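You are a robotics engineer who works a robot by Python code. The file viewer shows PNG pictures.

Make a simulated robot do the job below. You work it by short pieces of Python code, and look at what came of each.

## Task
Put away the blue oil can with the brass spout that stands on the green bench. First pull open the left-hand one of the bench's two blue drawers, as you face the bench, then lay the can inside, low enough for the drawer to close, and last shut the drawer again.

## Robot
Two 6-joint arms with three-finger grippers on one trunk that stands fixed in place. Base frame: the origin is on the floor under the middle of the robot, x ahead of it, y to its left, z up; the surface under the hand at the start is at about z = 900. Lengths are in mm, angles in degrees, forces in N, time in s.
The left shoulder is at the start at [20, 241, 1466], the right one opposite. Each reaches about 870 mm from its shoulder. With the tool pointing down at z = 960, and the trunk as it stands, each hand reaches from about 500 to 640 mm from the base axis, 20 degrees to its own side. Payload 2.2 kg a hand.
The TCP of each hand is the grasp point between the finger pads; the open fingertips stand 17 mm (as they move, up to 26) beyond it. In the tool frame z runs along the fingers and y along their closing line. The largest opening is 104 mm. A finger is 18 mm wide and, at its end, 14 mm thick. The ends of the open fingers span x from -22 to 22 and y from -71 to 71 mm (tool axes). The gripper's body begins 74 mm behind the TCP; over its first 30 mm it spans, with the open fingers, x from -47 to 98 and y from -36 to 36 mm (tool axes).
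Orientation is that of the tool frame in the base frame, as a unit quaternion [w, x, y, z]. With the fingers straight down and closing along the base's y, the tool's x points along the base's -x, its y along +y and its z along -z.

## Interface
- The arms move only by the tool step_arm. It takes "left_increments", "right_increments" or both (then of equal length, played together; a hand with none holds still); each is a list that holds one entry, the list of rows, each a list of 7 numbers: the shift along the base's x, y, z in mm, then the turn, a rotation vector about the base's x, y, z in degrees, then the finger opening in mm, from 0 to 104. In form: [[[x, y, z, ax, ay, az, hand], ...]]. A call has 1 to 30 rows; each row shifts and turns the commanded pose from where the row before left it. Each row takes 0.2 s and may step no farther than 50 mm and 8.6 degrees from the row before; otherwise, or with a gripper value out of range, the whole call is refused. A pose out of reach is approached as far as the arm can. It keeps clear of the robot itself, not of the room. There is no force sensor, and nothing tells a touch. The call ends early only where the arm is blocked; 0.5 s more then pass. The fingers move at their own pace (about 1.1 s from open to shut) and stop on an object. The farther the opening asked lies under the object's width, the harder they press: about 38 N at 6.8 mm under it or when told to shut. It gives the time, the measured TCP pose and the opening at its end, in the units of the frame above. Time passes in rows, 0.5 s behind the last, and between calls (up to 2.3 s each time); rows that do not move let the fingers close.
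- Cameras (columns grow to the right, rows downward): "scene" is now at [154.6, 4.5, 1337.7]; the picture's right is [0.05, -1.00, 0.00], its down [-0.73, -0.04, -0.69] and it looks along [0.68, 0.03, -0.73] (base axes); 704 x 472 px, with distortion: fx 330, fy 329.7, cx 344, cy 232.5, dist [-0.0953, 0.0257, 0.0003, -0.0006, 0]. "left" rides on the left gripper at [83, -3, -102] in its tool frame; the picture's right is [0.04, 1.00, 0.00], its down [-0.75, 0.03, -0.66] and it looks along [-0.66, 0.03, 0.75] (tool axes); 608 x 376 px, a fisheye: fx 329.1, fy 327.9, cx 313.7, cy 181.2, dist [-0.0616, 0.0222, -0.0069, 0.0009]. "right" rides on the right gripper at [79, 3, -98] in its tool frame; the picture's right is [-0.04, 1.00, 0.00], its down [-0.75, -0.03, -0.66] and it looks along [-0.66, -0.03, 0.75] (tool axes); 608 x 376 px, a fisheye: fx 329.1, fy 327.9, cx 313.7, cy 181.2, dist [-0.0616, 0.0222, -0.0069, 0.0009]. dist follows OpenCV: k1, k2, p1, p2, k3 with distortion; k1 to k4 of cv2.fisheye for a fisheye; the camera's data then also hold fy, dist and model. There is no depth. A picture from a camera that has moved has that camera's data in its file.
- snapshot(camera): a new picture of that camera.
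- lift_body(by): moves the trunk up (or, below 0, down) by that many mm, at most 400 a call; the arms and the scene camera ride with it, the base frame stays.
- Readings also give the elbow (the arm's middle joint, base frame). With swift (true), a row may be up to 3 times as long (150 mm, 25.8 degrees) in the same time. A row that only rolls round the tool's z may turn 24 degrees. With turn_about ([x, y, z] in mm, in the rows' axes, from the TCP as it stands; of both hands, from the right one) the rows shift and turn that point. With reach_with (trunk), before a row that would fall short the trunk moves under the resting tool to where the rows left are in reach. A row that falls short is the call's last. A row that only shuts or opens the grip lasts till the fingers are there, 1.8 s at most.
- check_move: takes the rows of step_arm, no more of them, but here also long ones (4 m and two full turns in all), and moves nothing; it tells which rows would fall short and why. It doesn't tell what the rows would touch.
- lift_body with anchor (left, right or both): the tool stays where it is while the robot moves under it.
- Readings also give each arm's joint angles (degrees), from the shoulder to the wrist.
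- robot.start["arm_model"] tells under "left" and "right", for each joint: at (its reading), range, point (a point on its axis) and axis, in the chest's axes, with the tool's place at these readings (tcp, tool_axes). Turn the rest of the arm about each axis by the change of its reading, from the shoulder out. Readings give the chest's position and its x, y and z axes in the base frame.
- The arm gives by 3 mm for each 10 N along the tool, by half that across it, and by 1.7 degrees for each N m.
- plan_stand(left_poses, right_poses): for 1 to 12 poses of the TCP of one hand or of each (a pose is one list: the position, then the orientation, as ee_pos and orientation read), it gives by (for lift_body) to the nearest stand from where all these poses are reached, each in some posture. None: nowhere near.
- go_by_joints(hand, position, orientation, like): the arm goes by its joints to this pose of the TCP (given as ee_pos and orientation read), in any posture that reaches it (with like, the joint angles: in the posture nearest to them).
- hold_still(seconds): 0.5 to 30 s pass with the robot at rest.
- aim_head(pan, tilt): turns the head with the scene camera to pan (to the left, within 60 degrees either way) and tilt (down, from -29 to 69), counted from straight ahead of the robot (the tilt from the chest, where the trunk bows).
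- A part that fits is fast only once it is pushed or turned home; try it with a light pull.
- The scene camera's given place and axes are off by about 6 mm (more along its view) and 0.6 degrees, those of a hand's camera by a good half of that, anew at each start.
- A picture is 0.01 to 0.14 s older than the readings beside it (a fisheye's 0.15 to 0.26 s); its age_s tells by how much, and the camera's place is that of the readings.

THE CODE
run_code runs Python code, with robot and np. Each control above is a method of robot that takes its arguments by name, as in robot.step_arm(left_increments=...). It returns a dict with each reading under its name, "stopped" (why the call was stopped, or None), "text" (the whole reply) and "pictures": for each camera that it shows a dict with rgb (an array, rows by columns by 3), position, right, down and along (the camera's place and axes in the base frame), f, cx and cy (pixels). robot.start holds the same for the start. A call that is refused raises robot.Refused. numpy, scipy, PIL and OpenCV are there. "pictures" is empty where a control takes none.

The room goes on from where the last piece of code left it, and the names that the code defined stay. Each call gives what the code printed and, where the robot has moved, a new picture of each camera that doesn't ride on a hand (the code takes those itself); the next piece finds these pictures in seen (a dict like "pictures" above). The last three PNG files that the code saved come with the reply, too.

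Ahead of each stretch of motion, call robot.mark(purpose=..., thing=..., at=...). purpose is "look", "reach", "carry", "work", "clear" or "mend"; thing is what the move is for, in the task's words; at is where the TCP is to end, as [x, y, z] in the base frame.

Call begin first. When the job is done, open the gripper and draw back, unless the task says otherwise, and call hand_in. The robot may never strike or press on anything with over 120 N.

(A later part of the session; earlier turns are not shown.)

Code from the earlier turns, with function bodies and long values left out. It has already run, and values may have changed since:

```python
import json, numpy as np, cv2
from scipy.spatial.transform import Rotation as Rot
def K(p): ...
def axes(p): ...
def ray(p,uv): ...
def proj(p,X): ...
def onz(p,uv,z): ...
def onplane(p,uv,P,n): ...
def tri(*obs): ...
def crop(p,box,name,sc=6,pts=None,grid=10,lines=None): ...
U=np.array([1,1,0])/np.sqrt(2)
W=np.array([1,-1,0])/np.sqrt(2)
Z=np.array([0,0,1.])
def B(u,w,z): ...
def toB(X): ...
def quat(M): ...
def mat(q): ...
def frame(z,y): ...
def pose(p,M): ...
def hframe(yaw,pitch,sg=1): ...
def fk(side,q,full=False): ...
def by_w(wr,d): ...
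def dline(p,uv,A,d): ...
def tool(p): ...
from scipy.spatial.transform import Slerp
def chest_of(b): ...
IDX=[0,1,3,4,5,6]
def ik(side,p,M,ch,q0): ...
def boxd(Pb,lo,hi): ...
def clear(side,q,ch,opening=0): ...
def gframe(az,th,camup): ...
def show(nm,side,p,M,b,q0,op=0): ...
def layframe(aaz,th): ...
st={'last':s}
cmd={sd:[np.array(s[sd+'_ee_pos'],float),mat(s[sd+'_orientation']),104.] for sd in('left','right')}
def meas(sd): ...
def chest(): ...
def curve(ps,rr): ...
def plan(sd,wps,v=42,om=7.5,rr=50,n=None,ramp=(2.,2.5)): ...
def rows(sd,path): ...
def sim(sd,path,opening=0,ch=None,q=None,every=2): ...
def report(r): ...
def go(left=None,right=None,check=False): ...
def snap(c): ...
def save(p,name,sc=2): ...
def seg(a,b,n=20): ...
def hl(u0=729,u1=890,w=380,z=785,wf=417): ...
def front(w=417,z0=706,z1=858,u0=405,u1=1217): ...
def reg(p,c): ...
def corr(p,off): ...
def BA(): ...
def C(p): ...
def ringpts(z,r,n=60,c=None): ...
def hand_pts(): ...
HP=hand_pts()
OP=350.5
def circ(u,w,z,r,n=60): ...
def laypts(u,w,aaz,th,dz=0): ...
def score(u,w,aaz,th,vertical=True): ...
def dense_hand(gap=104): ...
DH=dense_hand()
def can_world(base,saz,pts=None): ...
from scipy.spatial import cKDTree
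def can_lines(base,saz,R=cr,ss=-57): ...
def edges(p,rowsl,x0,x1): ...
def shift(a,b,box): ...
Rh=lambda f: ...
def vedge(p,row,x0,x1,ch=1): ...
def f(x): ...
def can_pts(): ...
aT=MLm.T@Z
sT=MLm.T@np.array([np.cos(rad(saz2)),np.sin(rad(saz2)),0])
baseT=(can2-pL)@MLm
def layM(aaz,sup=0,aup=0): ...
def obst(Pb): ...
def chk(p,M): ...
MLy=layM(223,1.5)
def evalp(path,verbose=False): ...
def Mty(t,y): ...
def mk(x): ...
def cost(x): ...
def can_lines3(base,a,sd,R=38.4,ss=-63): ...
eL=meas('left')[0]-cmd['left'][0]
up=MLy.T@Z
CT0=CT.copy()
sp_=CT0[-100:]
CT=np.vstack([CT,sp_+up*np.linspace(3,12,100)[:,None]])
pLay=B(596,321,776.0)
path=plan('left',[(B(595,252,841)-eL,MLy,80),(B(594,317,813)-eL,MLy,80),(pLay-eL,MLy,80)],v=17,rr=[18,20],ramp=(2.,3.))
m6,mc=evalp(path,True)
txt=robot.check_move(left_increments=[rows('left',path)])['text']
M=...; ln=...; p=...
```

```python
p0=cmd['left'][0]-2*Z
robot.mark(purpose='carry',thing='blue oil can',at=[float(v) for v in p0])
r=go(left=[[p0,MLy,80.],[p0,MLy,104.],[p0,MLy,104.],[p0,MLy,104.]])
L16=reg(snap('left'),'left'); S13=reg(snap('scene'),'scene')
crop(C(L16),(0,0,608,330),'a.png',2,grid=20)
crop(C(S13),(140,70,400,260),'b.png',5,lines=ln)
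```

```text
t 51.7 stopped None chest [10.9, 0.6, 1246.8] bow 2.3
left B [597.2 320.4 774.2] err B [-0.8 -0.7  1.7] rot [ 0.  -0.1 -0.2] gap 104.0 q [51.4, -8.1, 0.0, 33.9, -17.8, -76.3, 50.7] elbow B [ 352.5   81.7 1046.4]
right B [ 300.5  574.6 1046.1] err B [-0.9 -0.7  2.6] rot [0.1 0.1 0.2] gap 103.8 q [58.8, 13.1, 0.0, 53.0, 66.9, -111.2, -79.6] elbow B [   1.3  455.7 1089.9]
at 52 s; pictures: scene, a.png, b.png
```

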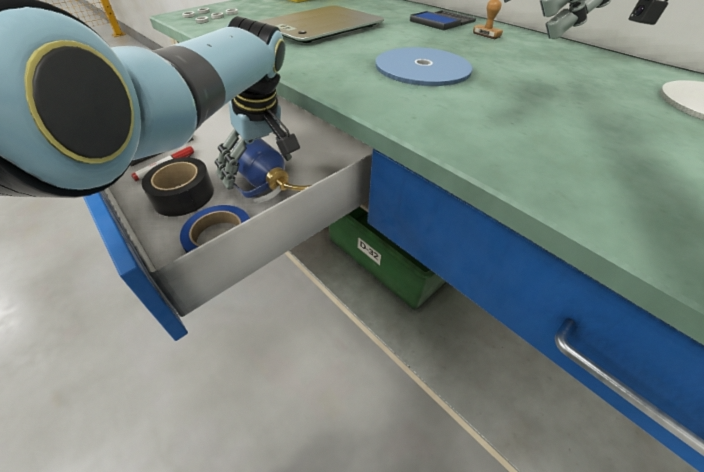

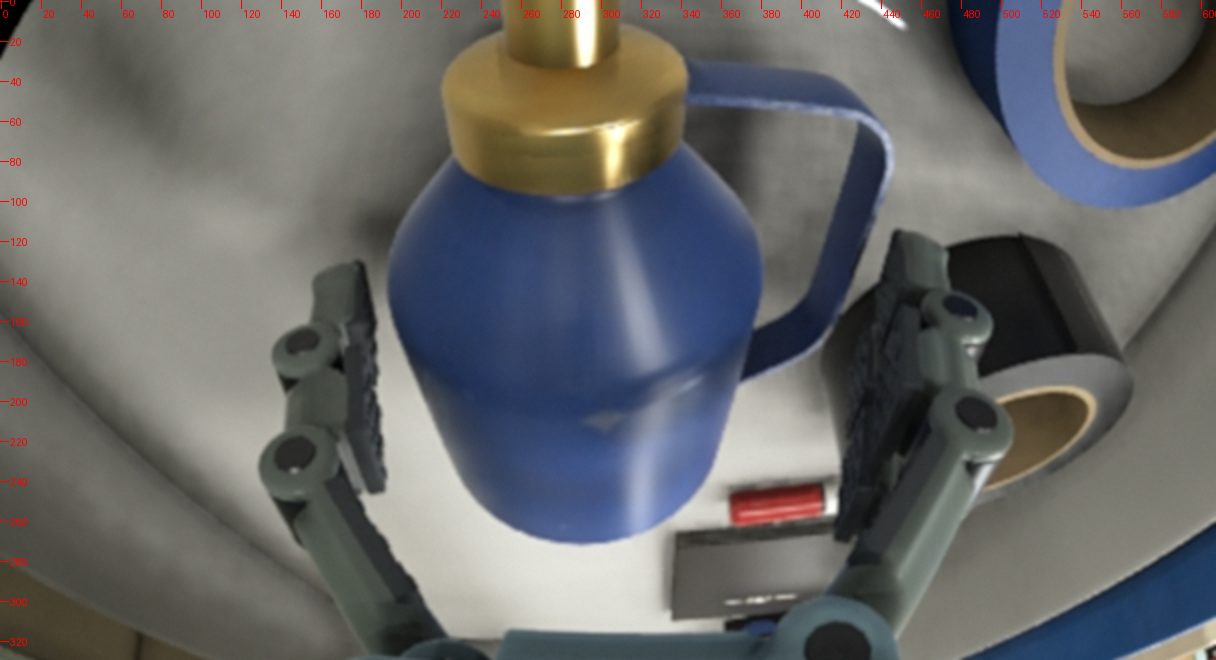

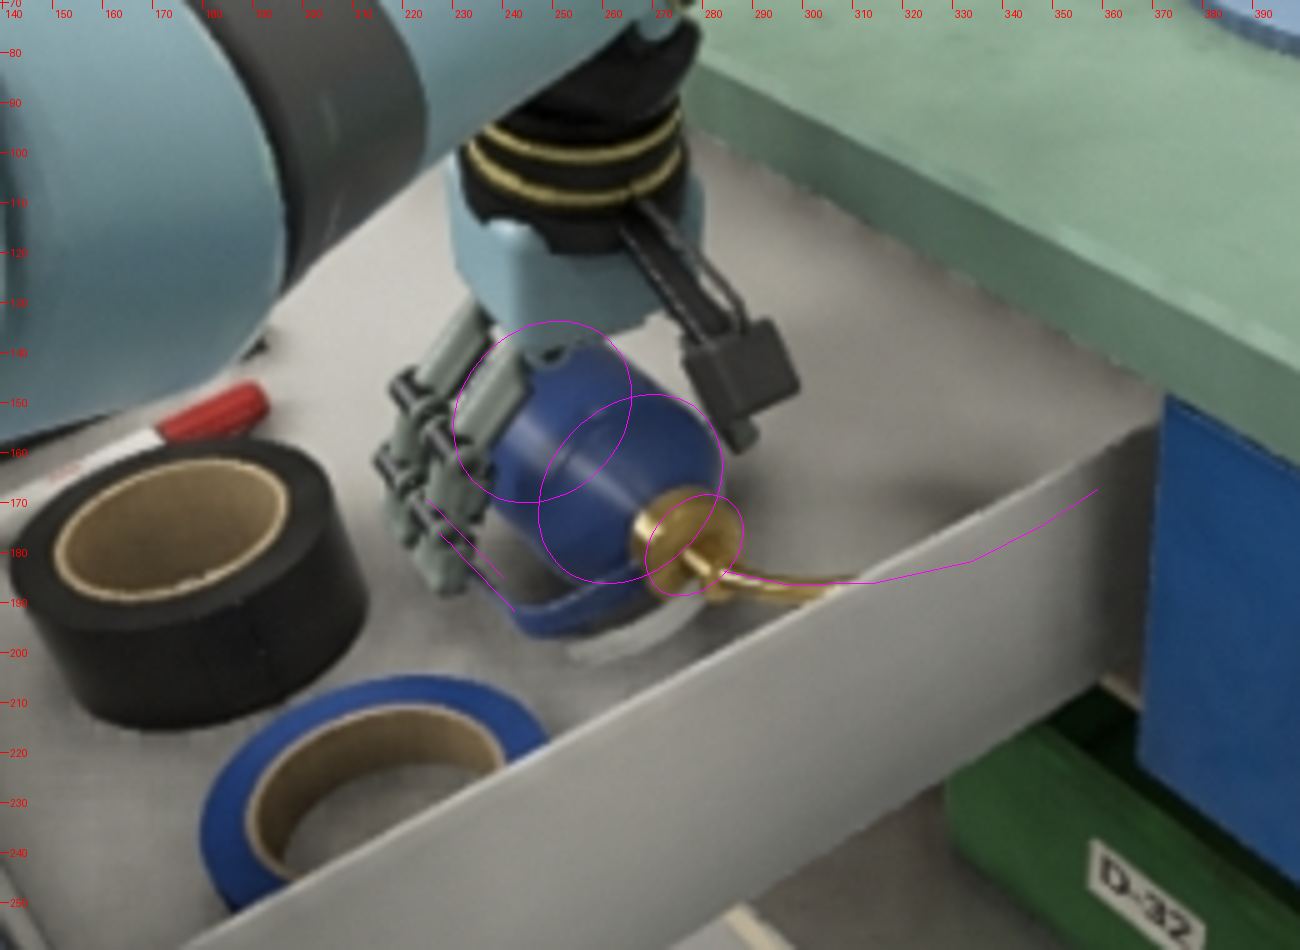

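```python
MP=hframe(25,36,-1)
def hand_at(gap):
    out=[];h=gap/2; f=gap/104.
    tipz=26-9*f**3; j1y=np.interp(gap,[0,50,104],[17,41,64]); j2y=np.interp(gap,[0,50,104],[24,41,54]); j1z=np.interp(gap,[0,50,104],[-4,-4,-13])
    prof=[(tipz,max(h-4+10*f**3,0),h+11+8*f**3),(j1z+10,h,j1y+5),(j1z,h,j1y+10),(j1z-15,h,(j1y+j2y)/2+7),(j1z-30,j2y-11,j2y+11),(-60,18+10*f,34+11*f),(-74,18,36)]
    for z,y0,y1 in prof:
        for y in(y0,(y0+y1)/2,y1): out+=[[x,y,z] for x in(-22,-11,0,11,22)]+[[x,-y,z] for x in(-9,0,9)]
    return np.vstack([np.array(out,float),DH[DH[:,2]<=-80],HP[HP[:,2]<=-135]])
reachw=((hand_at(0)@MP.T)@W).max(); print('tip ahead of TCP',reachw)
pL,MLm=meas('left'); eL=pL-cmd['left'][0]
canW=pL+CT0@MLm.T-2*Z; tree=cKDTree(np.vstack([canW,canW-8*W]))
sl=Slerp([0,1],Rot.from_matrix([MLy,MP])); pc=cmd['left'][0]
pS=B(670,59-14-reachw,820)
path=plan('left',[(pc-48*MLy[:,2]-3*W,MLy,104),(B(595,250,895),sl(.2).as_matrix(),85),(B(655,35,935),sl(.85).as_matrix(),20),(pS-eL+B(0,-6,30),MP,0),(pS-eL,MP,0)],v=36,om=7,rr=[22,60,50,15],ramp=(2.5,2.5))
q=st['last']['left_joint angles']
for i,(p,M,g) in enumerate(path):
    h=p+eL+hand_at(max(g,path[max(i-3,0)][2]))@M.T; oh=obst(toB(h)); q,e=ik('left',p,M,chest(),q)
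    print(i,toB(p+eL),'g %.0f'%g,'hand',min(oh.values()),min(oh,key=oh.get),'can',round(tree.query(h)[0].min()),q[IDX],'e %.1f'%e,clear('left',q,chest(),OP)[:2])
print(robot.check_move(left_increments=[rows('left',path)])['text'])
for w_ in (100,200,300,409.5-reachw+4):
    q,e=ik('left',B(670,w_,820),MP,chest(),q); print(w_,q[IDX],e,clear('left',q,chest())[0::3],obst(toB(B(670,w_,820)+hand_at(0)@MP.T))['bench'])
```

```text
tip ahead of TCP 28.34487485470303
0 [595.5 320.2 780.7] g 104 hand 18 roll can 2 [ 51.6  -8.2  34.3 -17.9 -77.   50.9] e 0.0 (30, 7)
1 [590.6 319.6 800.3] g 104 hand 27 bench can 13 [ 49.2  -8.8  42.1 -18.3 -82.3  49.5] e 0.0 (37, 26)
2 [586.9 309.8 829.9] g 102 hand 23 bench can 25 [ 45.3  -8.8  54.7 -17.8 -89.5  46.7] e 0.0 (63, 56)
3 [589.4 287.6 854.9] g 95 hand 38 bench can 42 [ 40.4  -6.9  68.2 -14.5 -94.6  44.2] e 0.0 (102, 81)
4 [593.1 263.2 877.6] g 90 hand 63 bench can 67 [ 36.9  -4.1  78.6 -10.2 -98.7  42.9] e 0.0 (141, 83)
5 [599.1 234.7 894.3] g 84 hand 82 front can 89 [  33.9   -0.    86.9   -4.5 -101.6   43. ] e 0.0 (179, 79)
6 [606.3 206.  904.3] g 72 hand 60 front can 112 [  29.3    6.5   95.1    5.9 -100.4   46.3] e 0.0 (219, 87)
7 [615.1 174.2 910.7] g 62 hand 40 front can 136 [ 24.7  14.6 101.1  17.1 -97.1  50.8] e 0.0 (259, 114)
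8 [624.  142.3 916.6] g 53 hand 19 front can 163 [ 19.6  24.1 105.4  28.6 -90.9  56. ] e 0.0 (298, 128)
9 [632.9 110.5 922.5] g 43 hand 13 front can 188 [ 13.6  35.  108.3  39.8 -81.1  61.3] e 0.0 (338, 129)
10 [641.8  78.6 928.4] g 33 hand 20 front can 215 [  6.   47.2 109.9  50.6 -67.2  65.9] e 0.0 (376, 138)
11 [649.8  52.  927.4] g 22 hand 25 front can 236 [ -3.8  59.  109.4  60.1 -48.4  68.5] e 0.0 (409, 145)
12 [658.7  28.6 908.6] g 14 hand 25 front can 244 [-10.9  63.9 106.1  67.3 -35.7  64.5] e 0.0 (431, 144)
13 [665.   18.1 877.4] g 6 hand 16 front can 239 [-12.2  59.9 100.8  73.6 -30.9  53.7] e 0.0 (440, 131)
14 [669.6  12.3 846.5] g 0 hand 12 front can 235 [-11.4  54.6  95.   80.8 -29.1  41.1] e 0.0 (446, 122)
15 [670.   15.3 826.6] g 0 hand 11 front can 227 [ -9.4  50.4  91.9  80.6 -30.6  36.7] e 0.0 (442, 112)
16 [670.   16.7 820. ] g 0 hand 12 front can 226 [ -8.8  49.1  90.8  80.5 -31.   35.3] e 0.0 (441, 109)
every row is in reach
100 [  3.4  35.5  89.   61.2 -41.1  42.3] 4.689674986285988e-13 (358, np.float64(513.8539482660083)) 276
200 [ 16.1  20.7  81.2  46.  -46.9  42.3] 2.3362851692999088e-11 (258, np.float64(541.1110991980281)) 179
300 [ 28.5   9.1  66.9  35.4 -45.2  40.4] 2.8705662901118444e-13 (158, np.float64(584.4270018628279)) 85
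385.15512514529695 [ 41.6   1.8  45.9  30.6 -37.   37.7] 6.207510826828986e-13 (73, np.float64(631.5352590191912)) 14
at 52 s; pictures: scene
```

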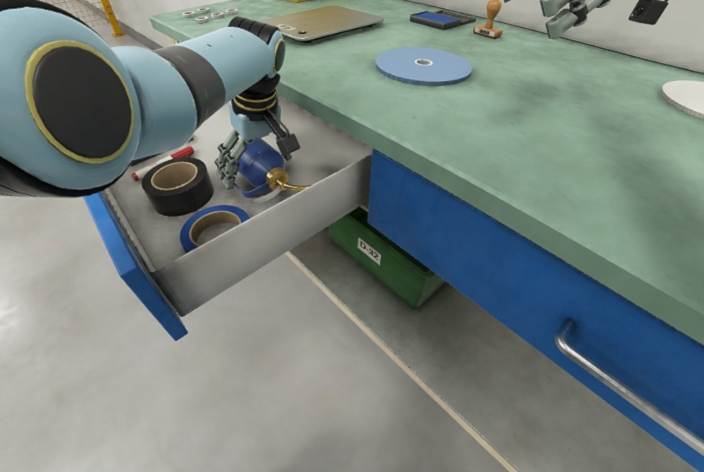

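```python
pS=B(668,59-20-reachw,812)
path=plan('left',[(pc-48*MLy[:,2]-3*W,MLy,104),(B(597,250,905),sl(.2).as_matrix(),80),(B(655,25,950),sl(.85).as_matrix(),10),(pS-eL+B(0,-5,35),MP,0),(pS-eL,MP,0)],v=36,om=7,rr=[22,60,50,15],ramp=(2.5,2.5))
q=st['last']['left_joint angles']; mn=[]
for i,(p,M,g) in enumerate(path):
    h=p+eL+hand_at(max(g,path[max(i-3,0)][2]))@M.T; oh=obst(toB(h)); q,e=ik('left',p,M,chest(),q); mn.append(min(oh.values()))
print(mn)
txt=robot.check_move(left_increments=[rows('left',path)])['text']; print(txt)
if 'every row' in txt and min(mn)>=15:
    robot.mark(purpose='reach',thing='front of the left-hand blue drawer',at=[float(v) for v in pS])
    r=go(left=path)
    L17=reg(snap('left'),'left'); S14=reg(snap('scene'),'scene')
    crop(C(S14),(140,70,400,260),'b.png',5,lines=ln); save(L17,'a.png')
```

```text
[18, 25, 24, 40, 66, 83, 63, 40, 25, 29, 38, 43, 34, 19, 21, 19, 19]
every row is in reach
t 55.6 stopped None chest [10.6, 0.9, 1246.8] bow 2.2
left B [669.1  11.3 809.5] err B [ 0.2 -0.1 -0.8] rot [ 0.2  0.2 -0.5] gap 0.0 q [-9.9, 49.4, 0.0, 90.2, 82.8, -30.3, 32.5] elbow B [ 364.5 -343.4 1020. ]
right B [ 300.3  574.4 1046.3] err B [-1.1 -0.9  2.8] rot [0.1 0.1 0.2] gap 103.8 q [58.8, 13.2, 0.0, 53.0, 66.9, -111.2, -79.6] elbow B [   1.3  455.7 1089.9]
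at 56 s; pictures: scene, b.png, a.png
```

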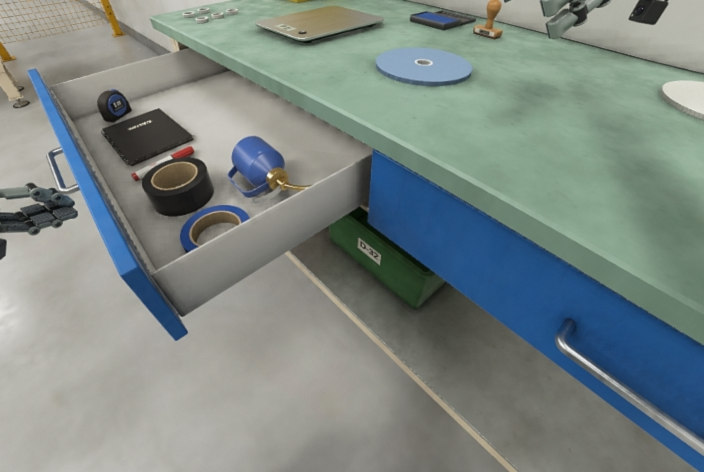

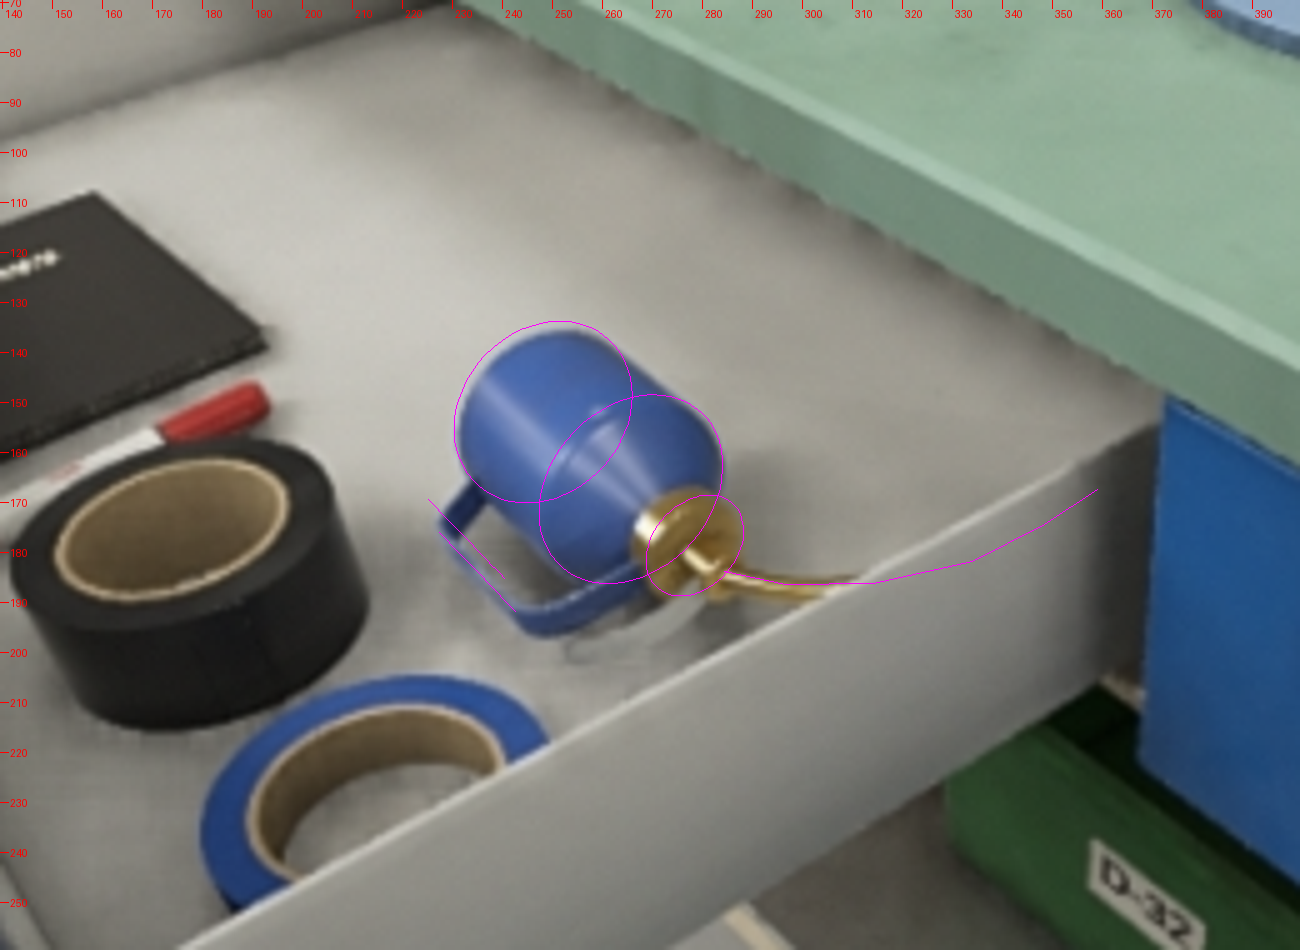

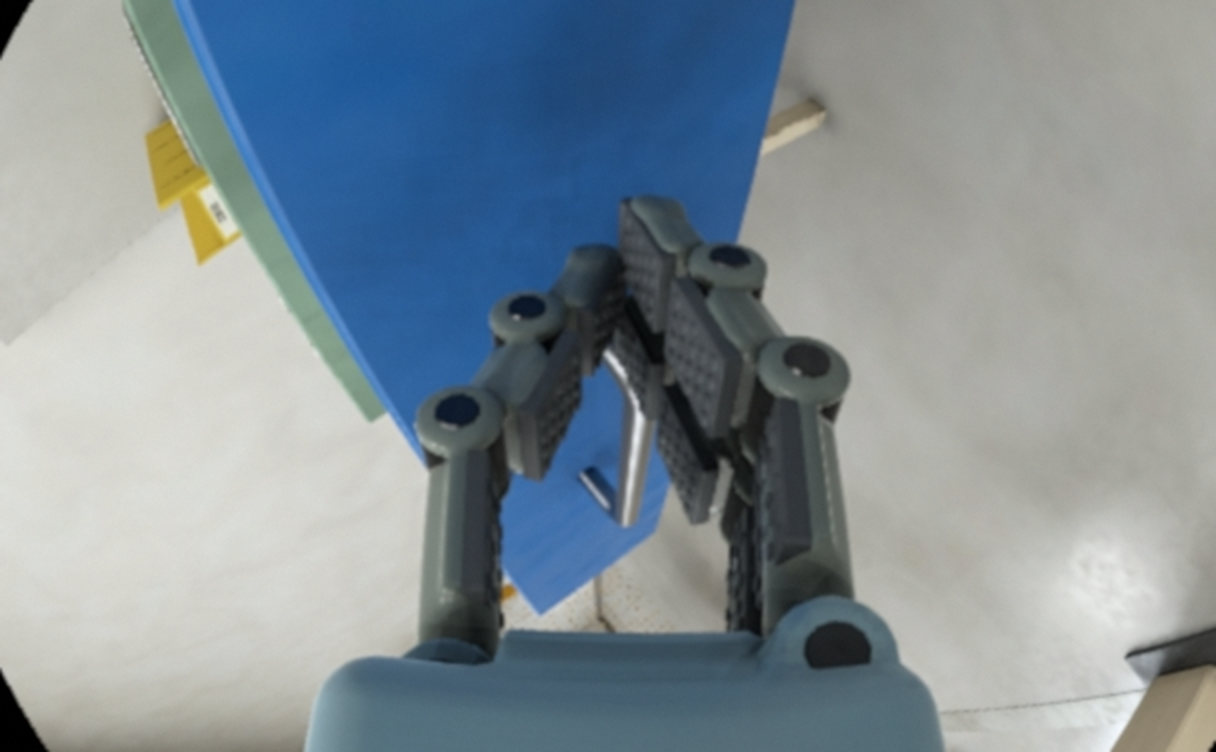

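```python
eL=meas('left')[0]-cmd['left'][0]
pE=cmd['left'][0]+W*(371-cmd['left'][0]@W)
path=plan('left',[(pE,MP,0)],v=19,ramp=(7.,5.))
print(len(path)); txt=robot.check_move(left_increments=[rows('left',path)])['text']; print(txt)
if 'every row' in txt:
    robot.mark(purpose='work',thing='left-hand blue drawer',at=[float(v) for v in pE+10*W])
    r=go(left=path)
    L18=reg(snap('left'),'left'); S15=reg(snap('scene'),'scene')
    crop(C(S15),(310,120,430,260),'b.png',7,lines=front(409.5,709.6,858.7,407,1215.4)); save(L18,'a.png')
```

```text
25
every row is in reach
t 60.7 stopped None chest [11.0, 0.9, 1246.8] bow 2.3
left B [668.1 369.5 811.2] err B [-0.7 -1.5  0.9] rot [ 0.4  0.3 -0.3] gap 0.0 q [38.8, 2.8, 0.0, 49.7, 31.3, -38.4, 37.3] elbow B [364.4  -1.  992.1]
right B [ 300.7  574.5 1046.1] err B [-0.7 -0.7  2.6] rot [0.1 0.1 0.2] gap 103.8 q [58.8, 13.1, 0.0, 53.0, 66.9, -111.2, -79.6] elbow B [   1.3  455.7 1089.9]
at 61 s; pictures: scene, b.png, a.png
```

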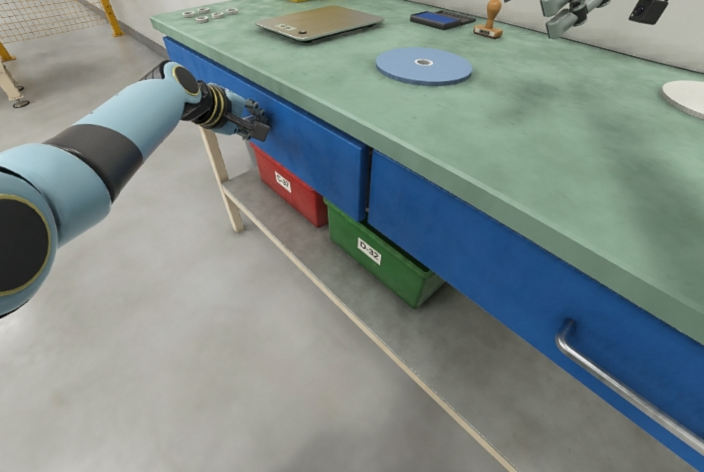

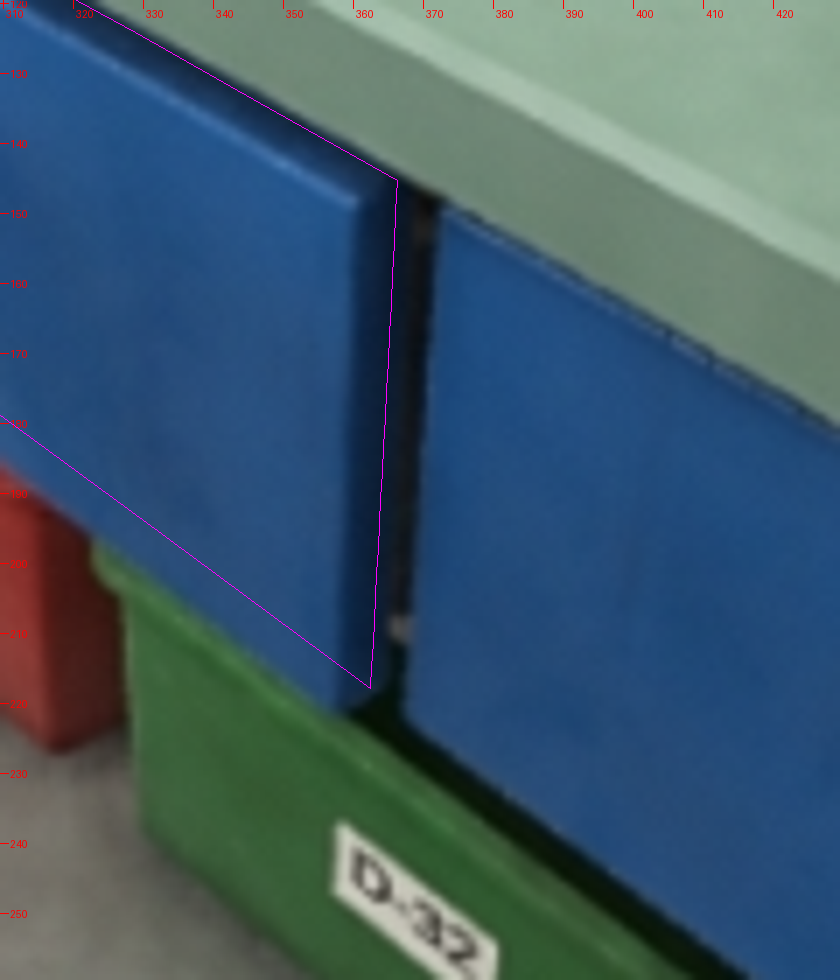

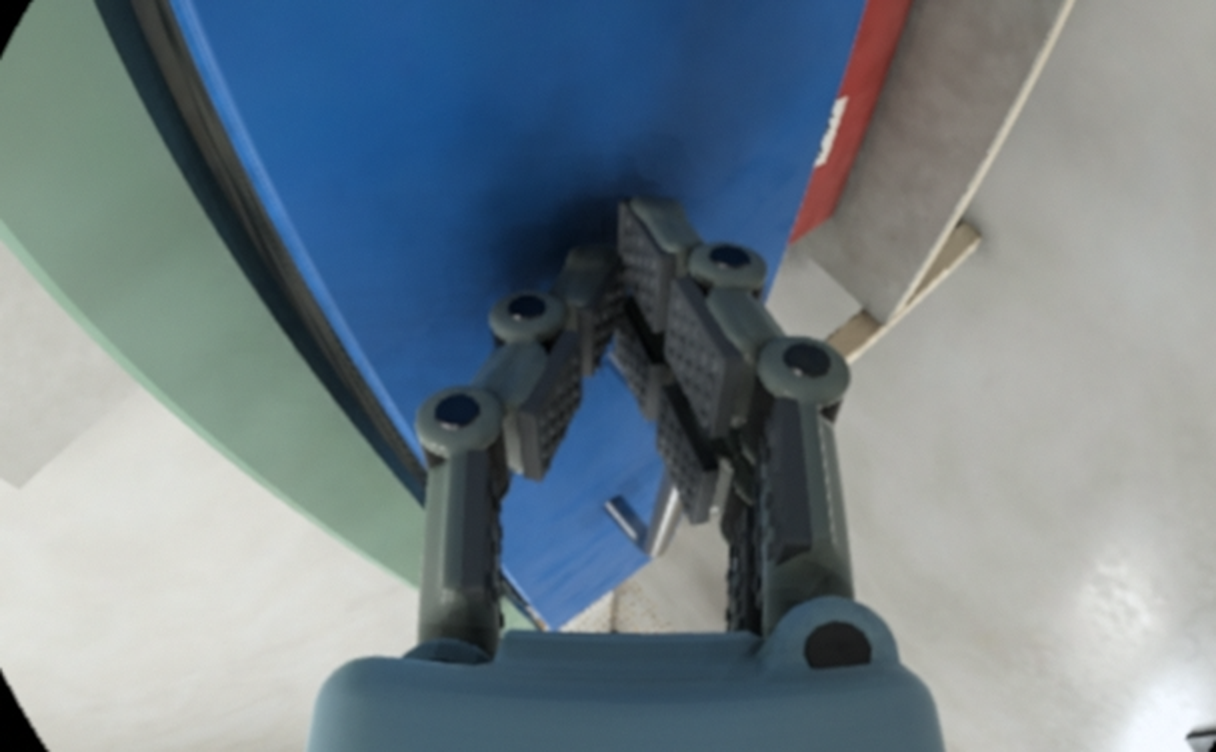

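```python
c15=C(S15)
a=toB(onplane(c15,(360.3,148.7),B(407,0,0),U)); b=toB(onplane(c15,(357.5,221.5),B(407,0,0),U)); print(a,b)
print('right drawer front',toB(onz(c15,(400,165.5),858.7)),toB(onz(c15,(390,238.5),709.6)))
rest=409.5-(a[1]+b[1])/2; print('rest',rest)
d=min(rest+3,19)
p0=cmd['left'][0].copy()
robot.mark(purpose='work',thing='left-hand blue drawer',at=[float(v) for v in p0+d*W])
r=go(left=[[p0+W*d*f,MP,0.] for f in(.3,.62,.86,1.)])
L19=reg(snap('left'),'left'); S16=reg(snap('scene'),'scene')
crop(C(S16),(310,120,430,260),'b.png',7,lines=front(409.5,709.6,858.7,407,1215.4)); save(L19,'a.png')
```

```text
[407.  397.2 858.1] [407.  397.2 708.6]
right drawer front [340.1 407.8 858.7] [340.  409.1 709.6]
rest 12.262225660942363
t 61.8 stopped None chest [11.1, 1.7, 1246.1] bow 2.2
left B [667.3 382.5 812.6] err B [-1.5 -3.8  2.3] rot [ 0.6  0.4 -0.3] gap 0.0 q [41.4, 1.8, 0.0, 45.2, 30.7, -36.6, 36.9] elbow B [369.5  12.  997.5]
right B [ 300.3  574.  1047.6] err B [-1.1 -1.3  4.1] rot [-0.1  0.1  0.3] gap 103.8 q [58.8, 13.2, 0.0, 53.0, 66.9, -111.2, -79.6] elbow B [   1.3  455.7 1089.9]
at 62 s; pictures: scene, b.png, a.png
```

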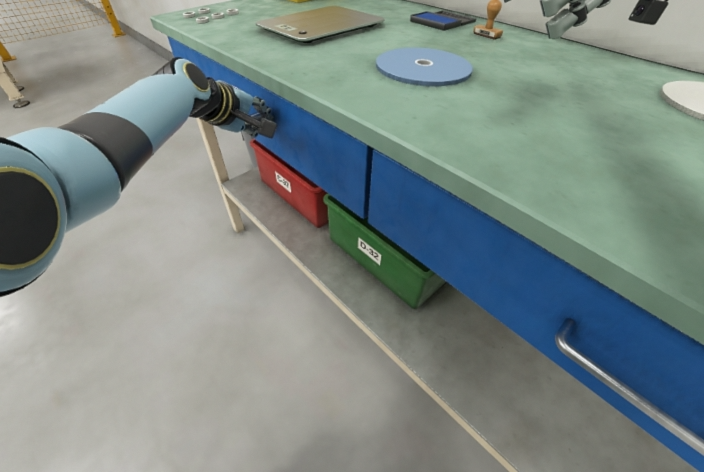

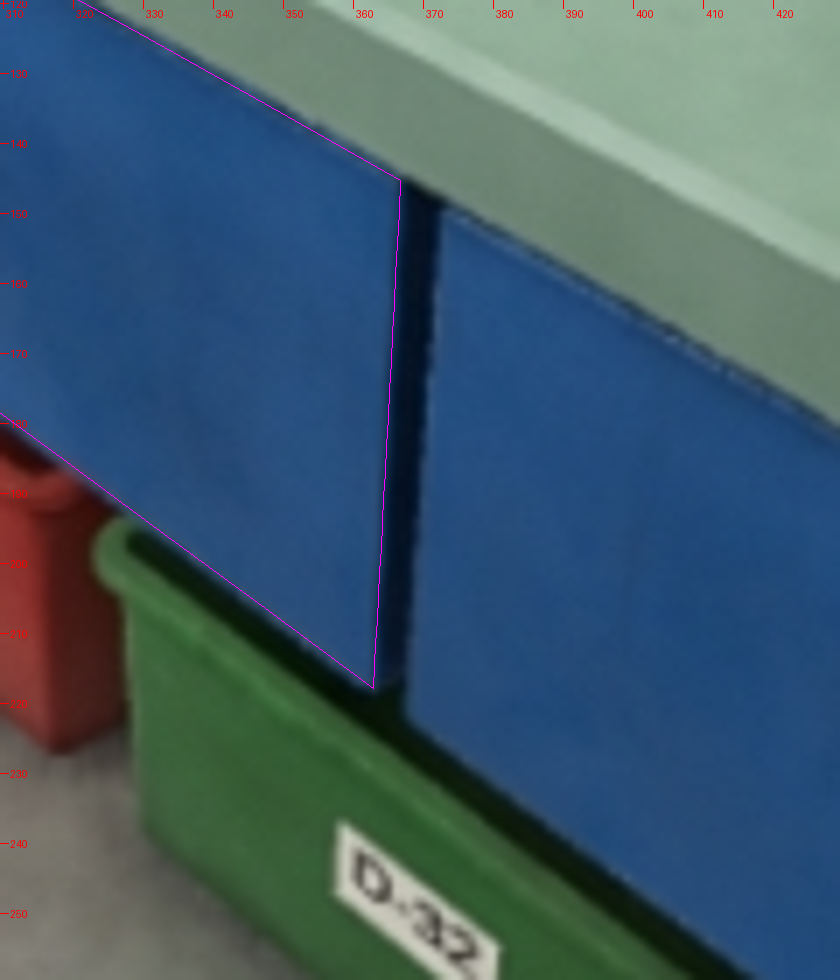

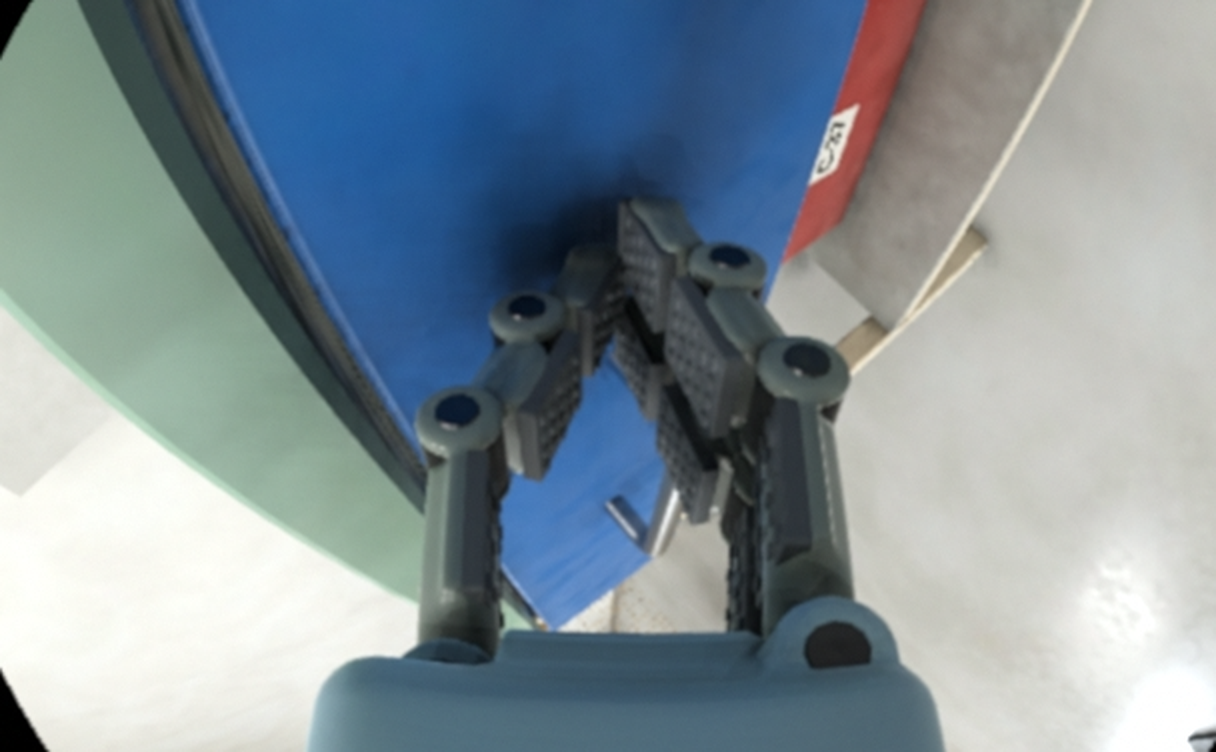

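```python
p0=cmd['left'][0].copy(); dirb=-W*.85-U*.15+Z*.35; dirb/=np.linalg.norm(dirb)
path=plan('left',[(p0+60*dirb,MP,0),(p0+190*dirb,MP,104)],v=32,rr=10)
print([obst(toB(p+hand_at(g)@M.T))['bench'] for p,M,g in path])
txt=robot.check_move(left_increments=[rows('left',path)])['text']; print(txt)
if 'every row' in txt:
    robot.mark(purpose='clear',thing='left-hand blue drawer',at=[float(v) for v in path[-1][0]])
    r=go(left=path)
    S17=reg(snap('scene'),'scene')
    crop(C(S17),(150,20,430,260),'b.png',4,lines=front(409.5,709.6,858.7,407,1215.4)+hl(730,890,373.3,789,409.5)+[circ(484.5,630.4,908,87.5)],grid=20)
```

```text
[21, 32, 49, 60, 74, 93, 111, 124, 129]
every row is in reach
t 63.9 stopped None chest [10.1, 0.8, 1247.3] bow 2.2
left B [637.9 211.2 883.4] err B [-0.3 -1.7  1.7] rot [0.1 0.1 0.1] gap 104.0 q [14.4, 20.4, 0.0, 96.3, 38.1, -56.7, 54.4] elbow B [ 343.3 -163.1  936.2]
right B [ 299.7  575.3 1046.5] err B [-1.8  0.   3. ] rot [0.1 0.1 0.2] gap 103.8 q [58.9, 13.2, 0.0, 52.8, 66.9, -111.2, -79.7] elbow B [   5.7  455.6 1087.8]
at 64 s; pictures: scene, b.png
```

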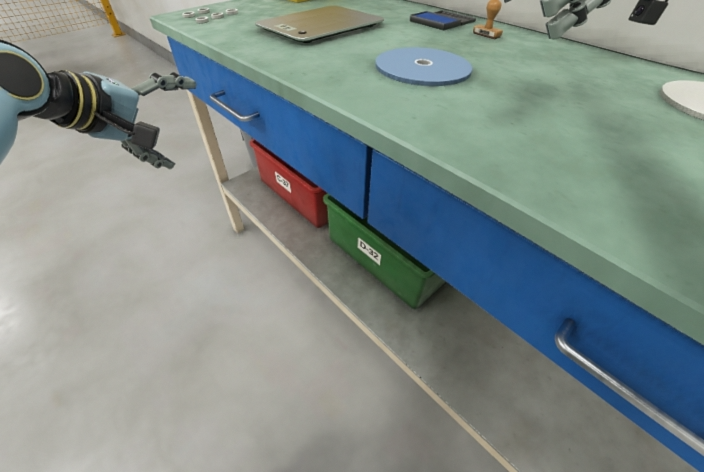

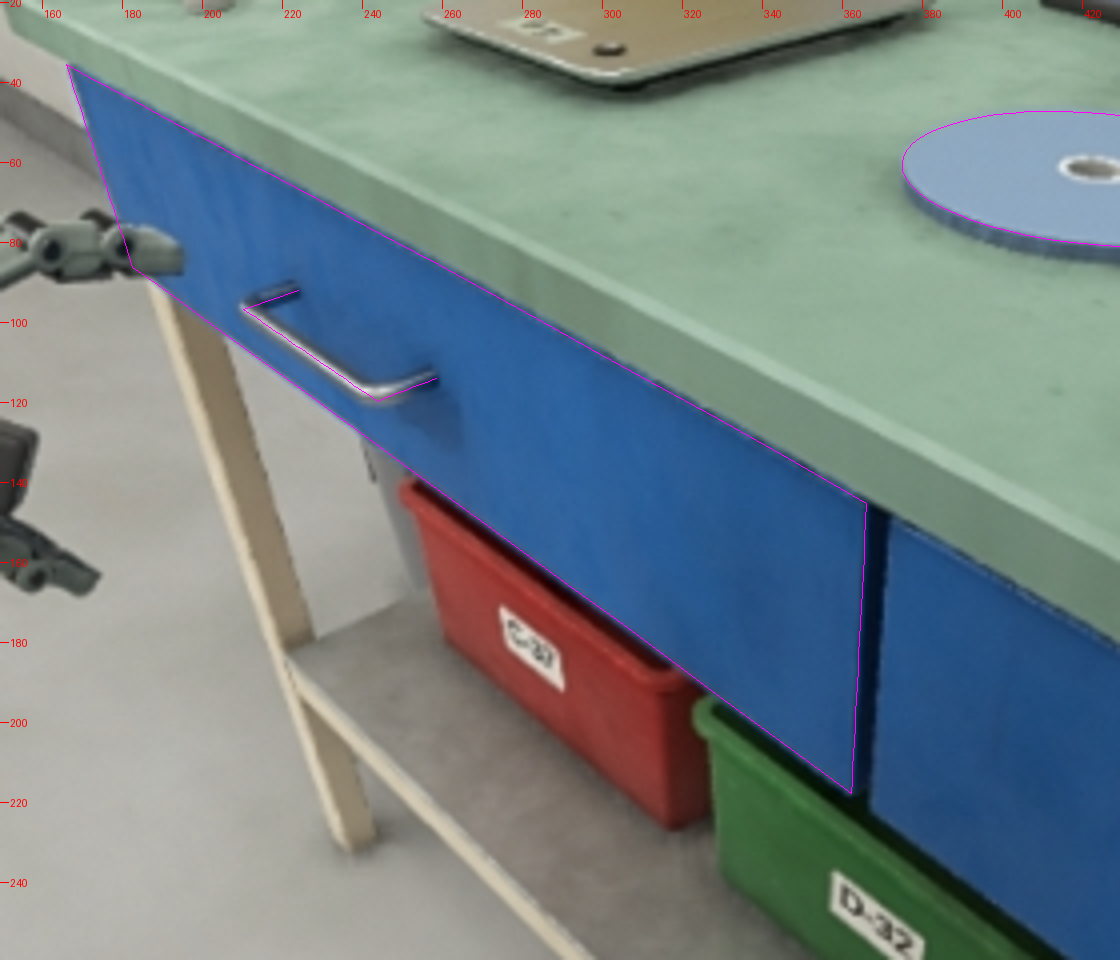

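Request:
hand_in()

```text
Handed in.
```

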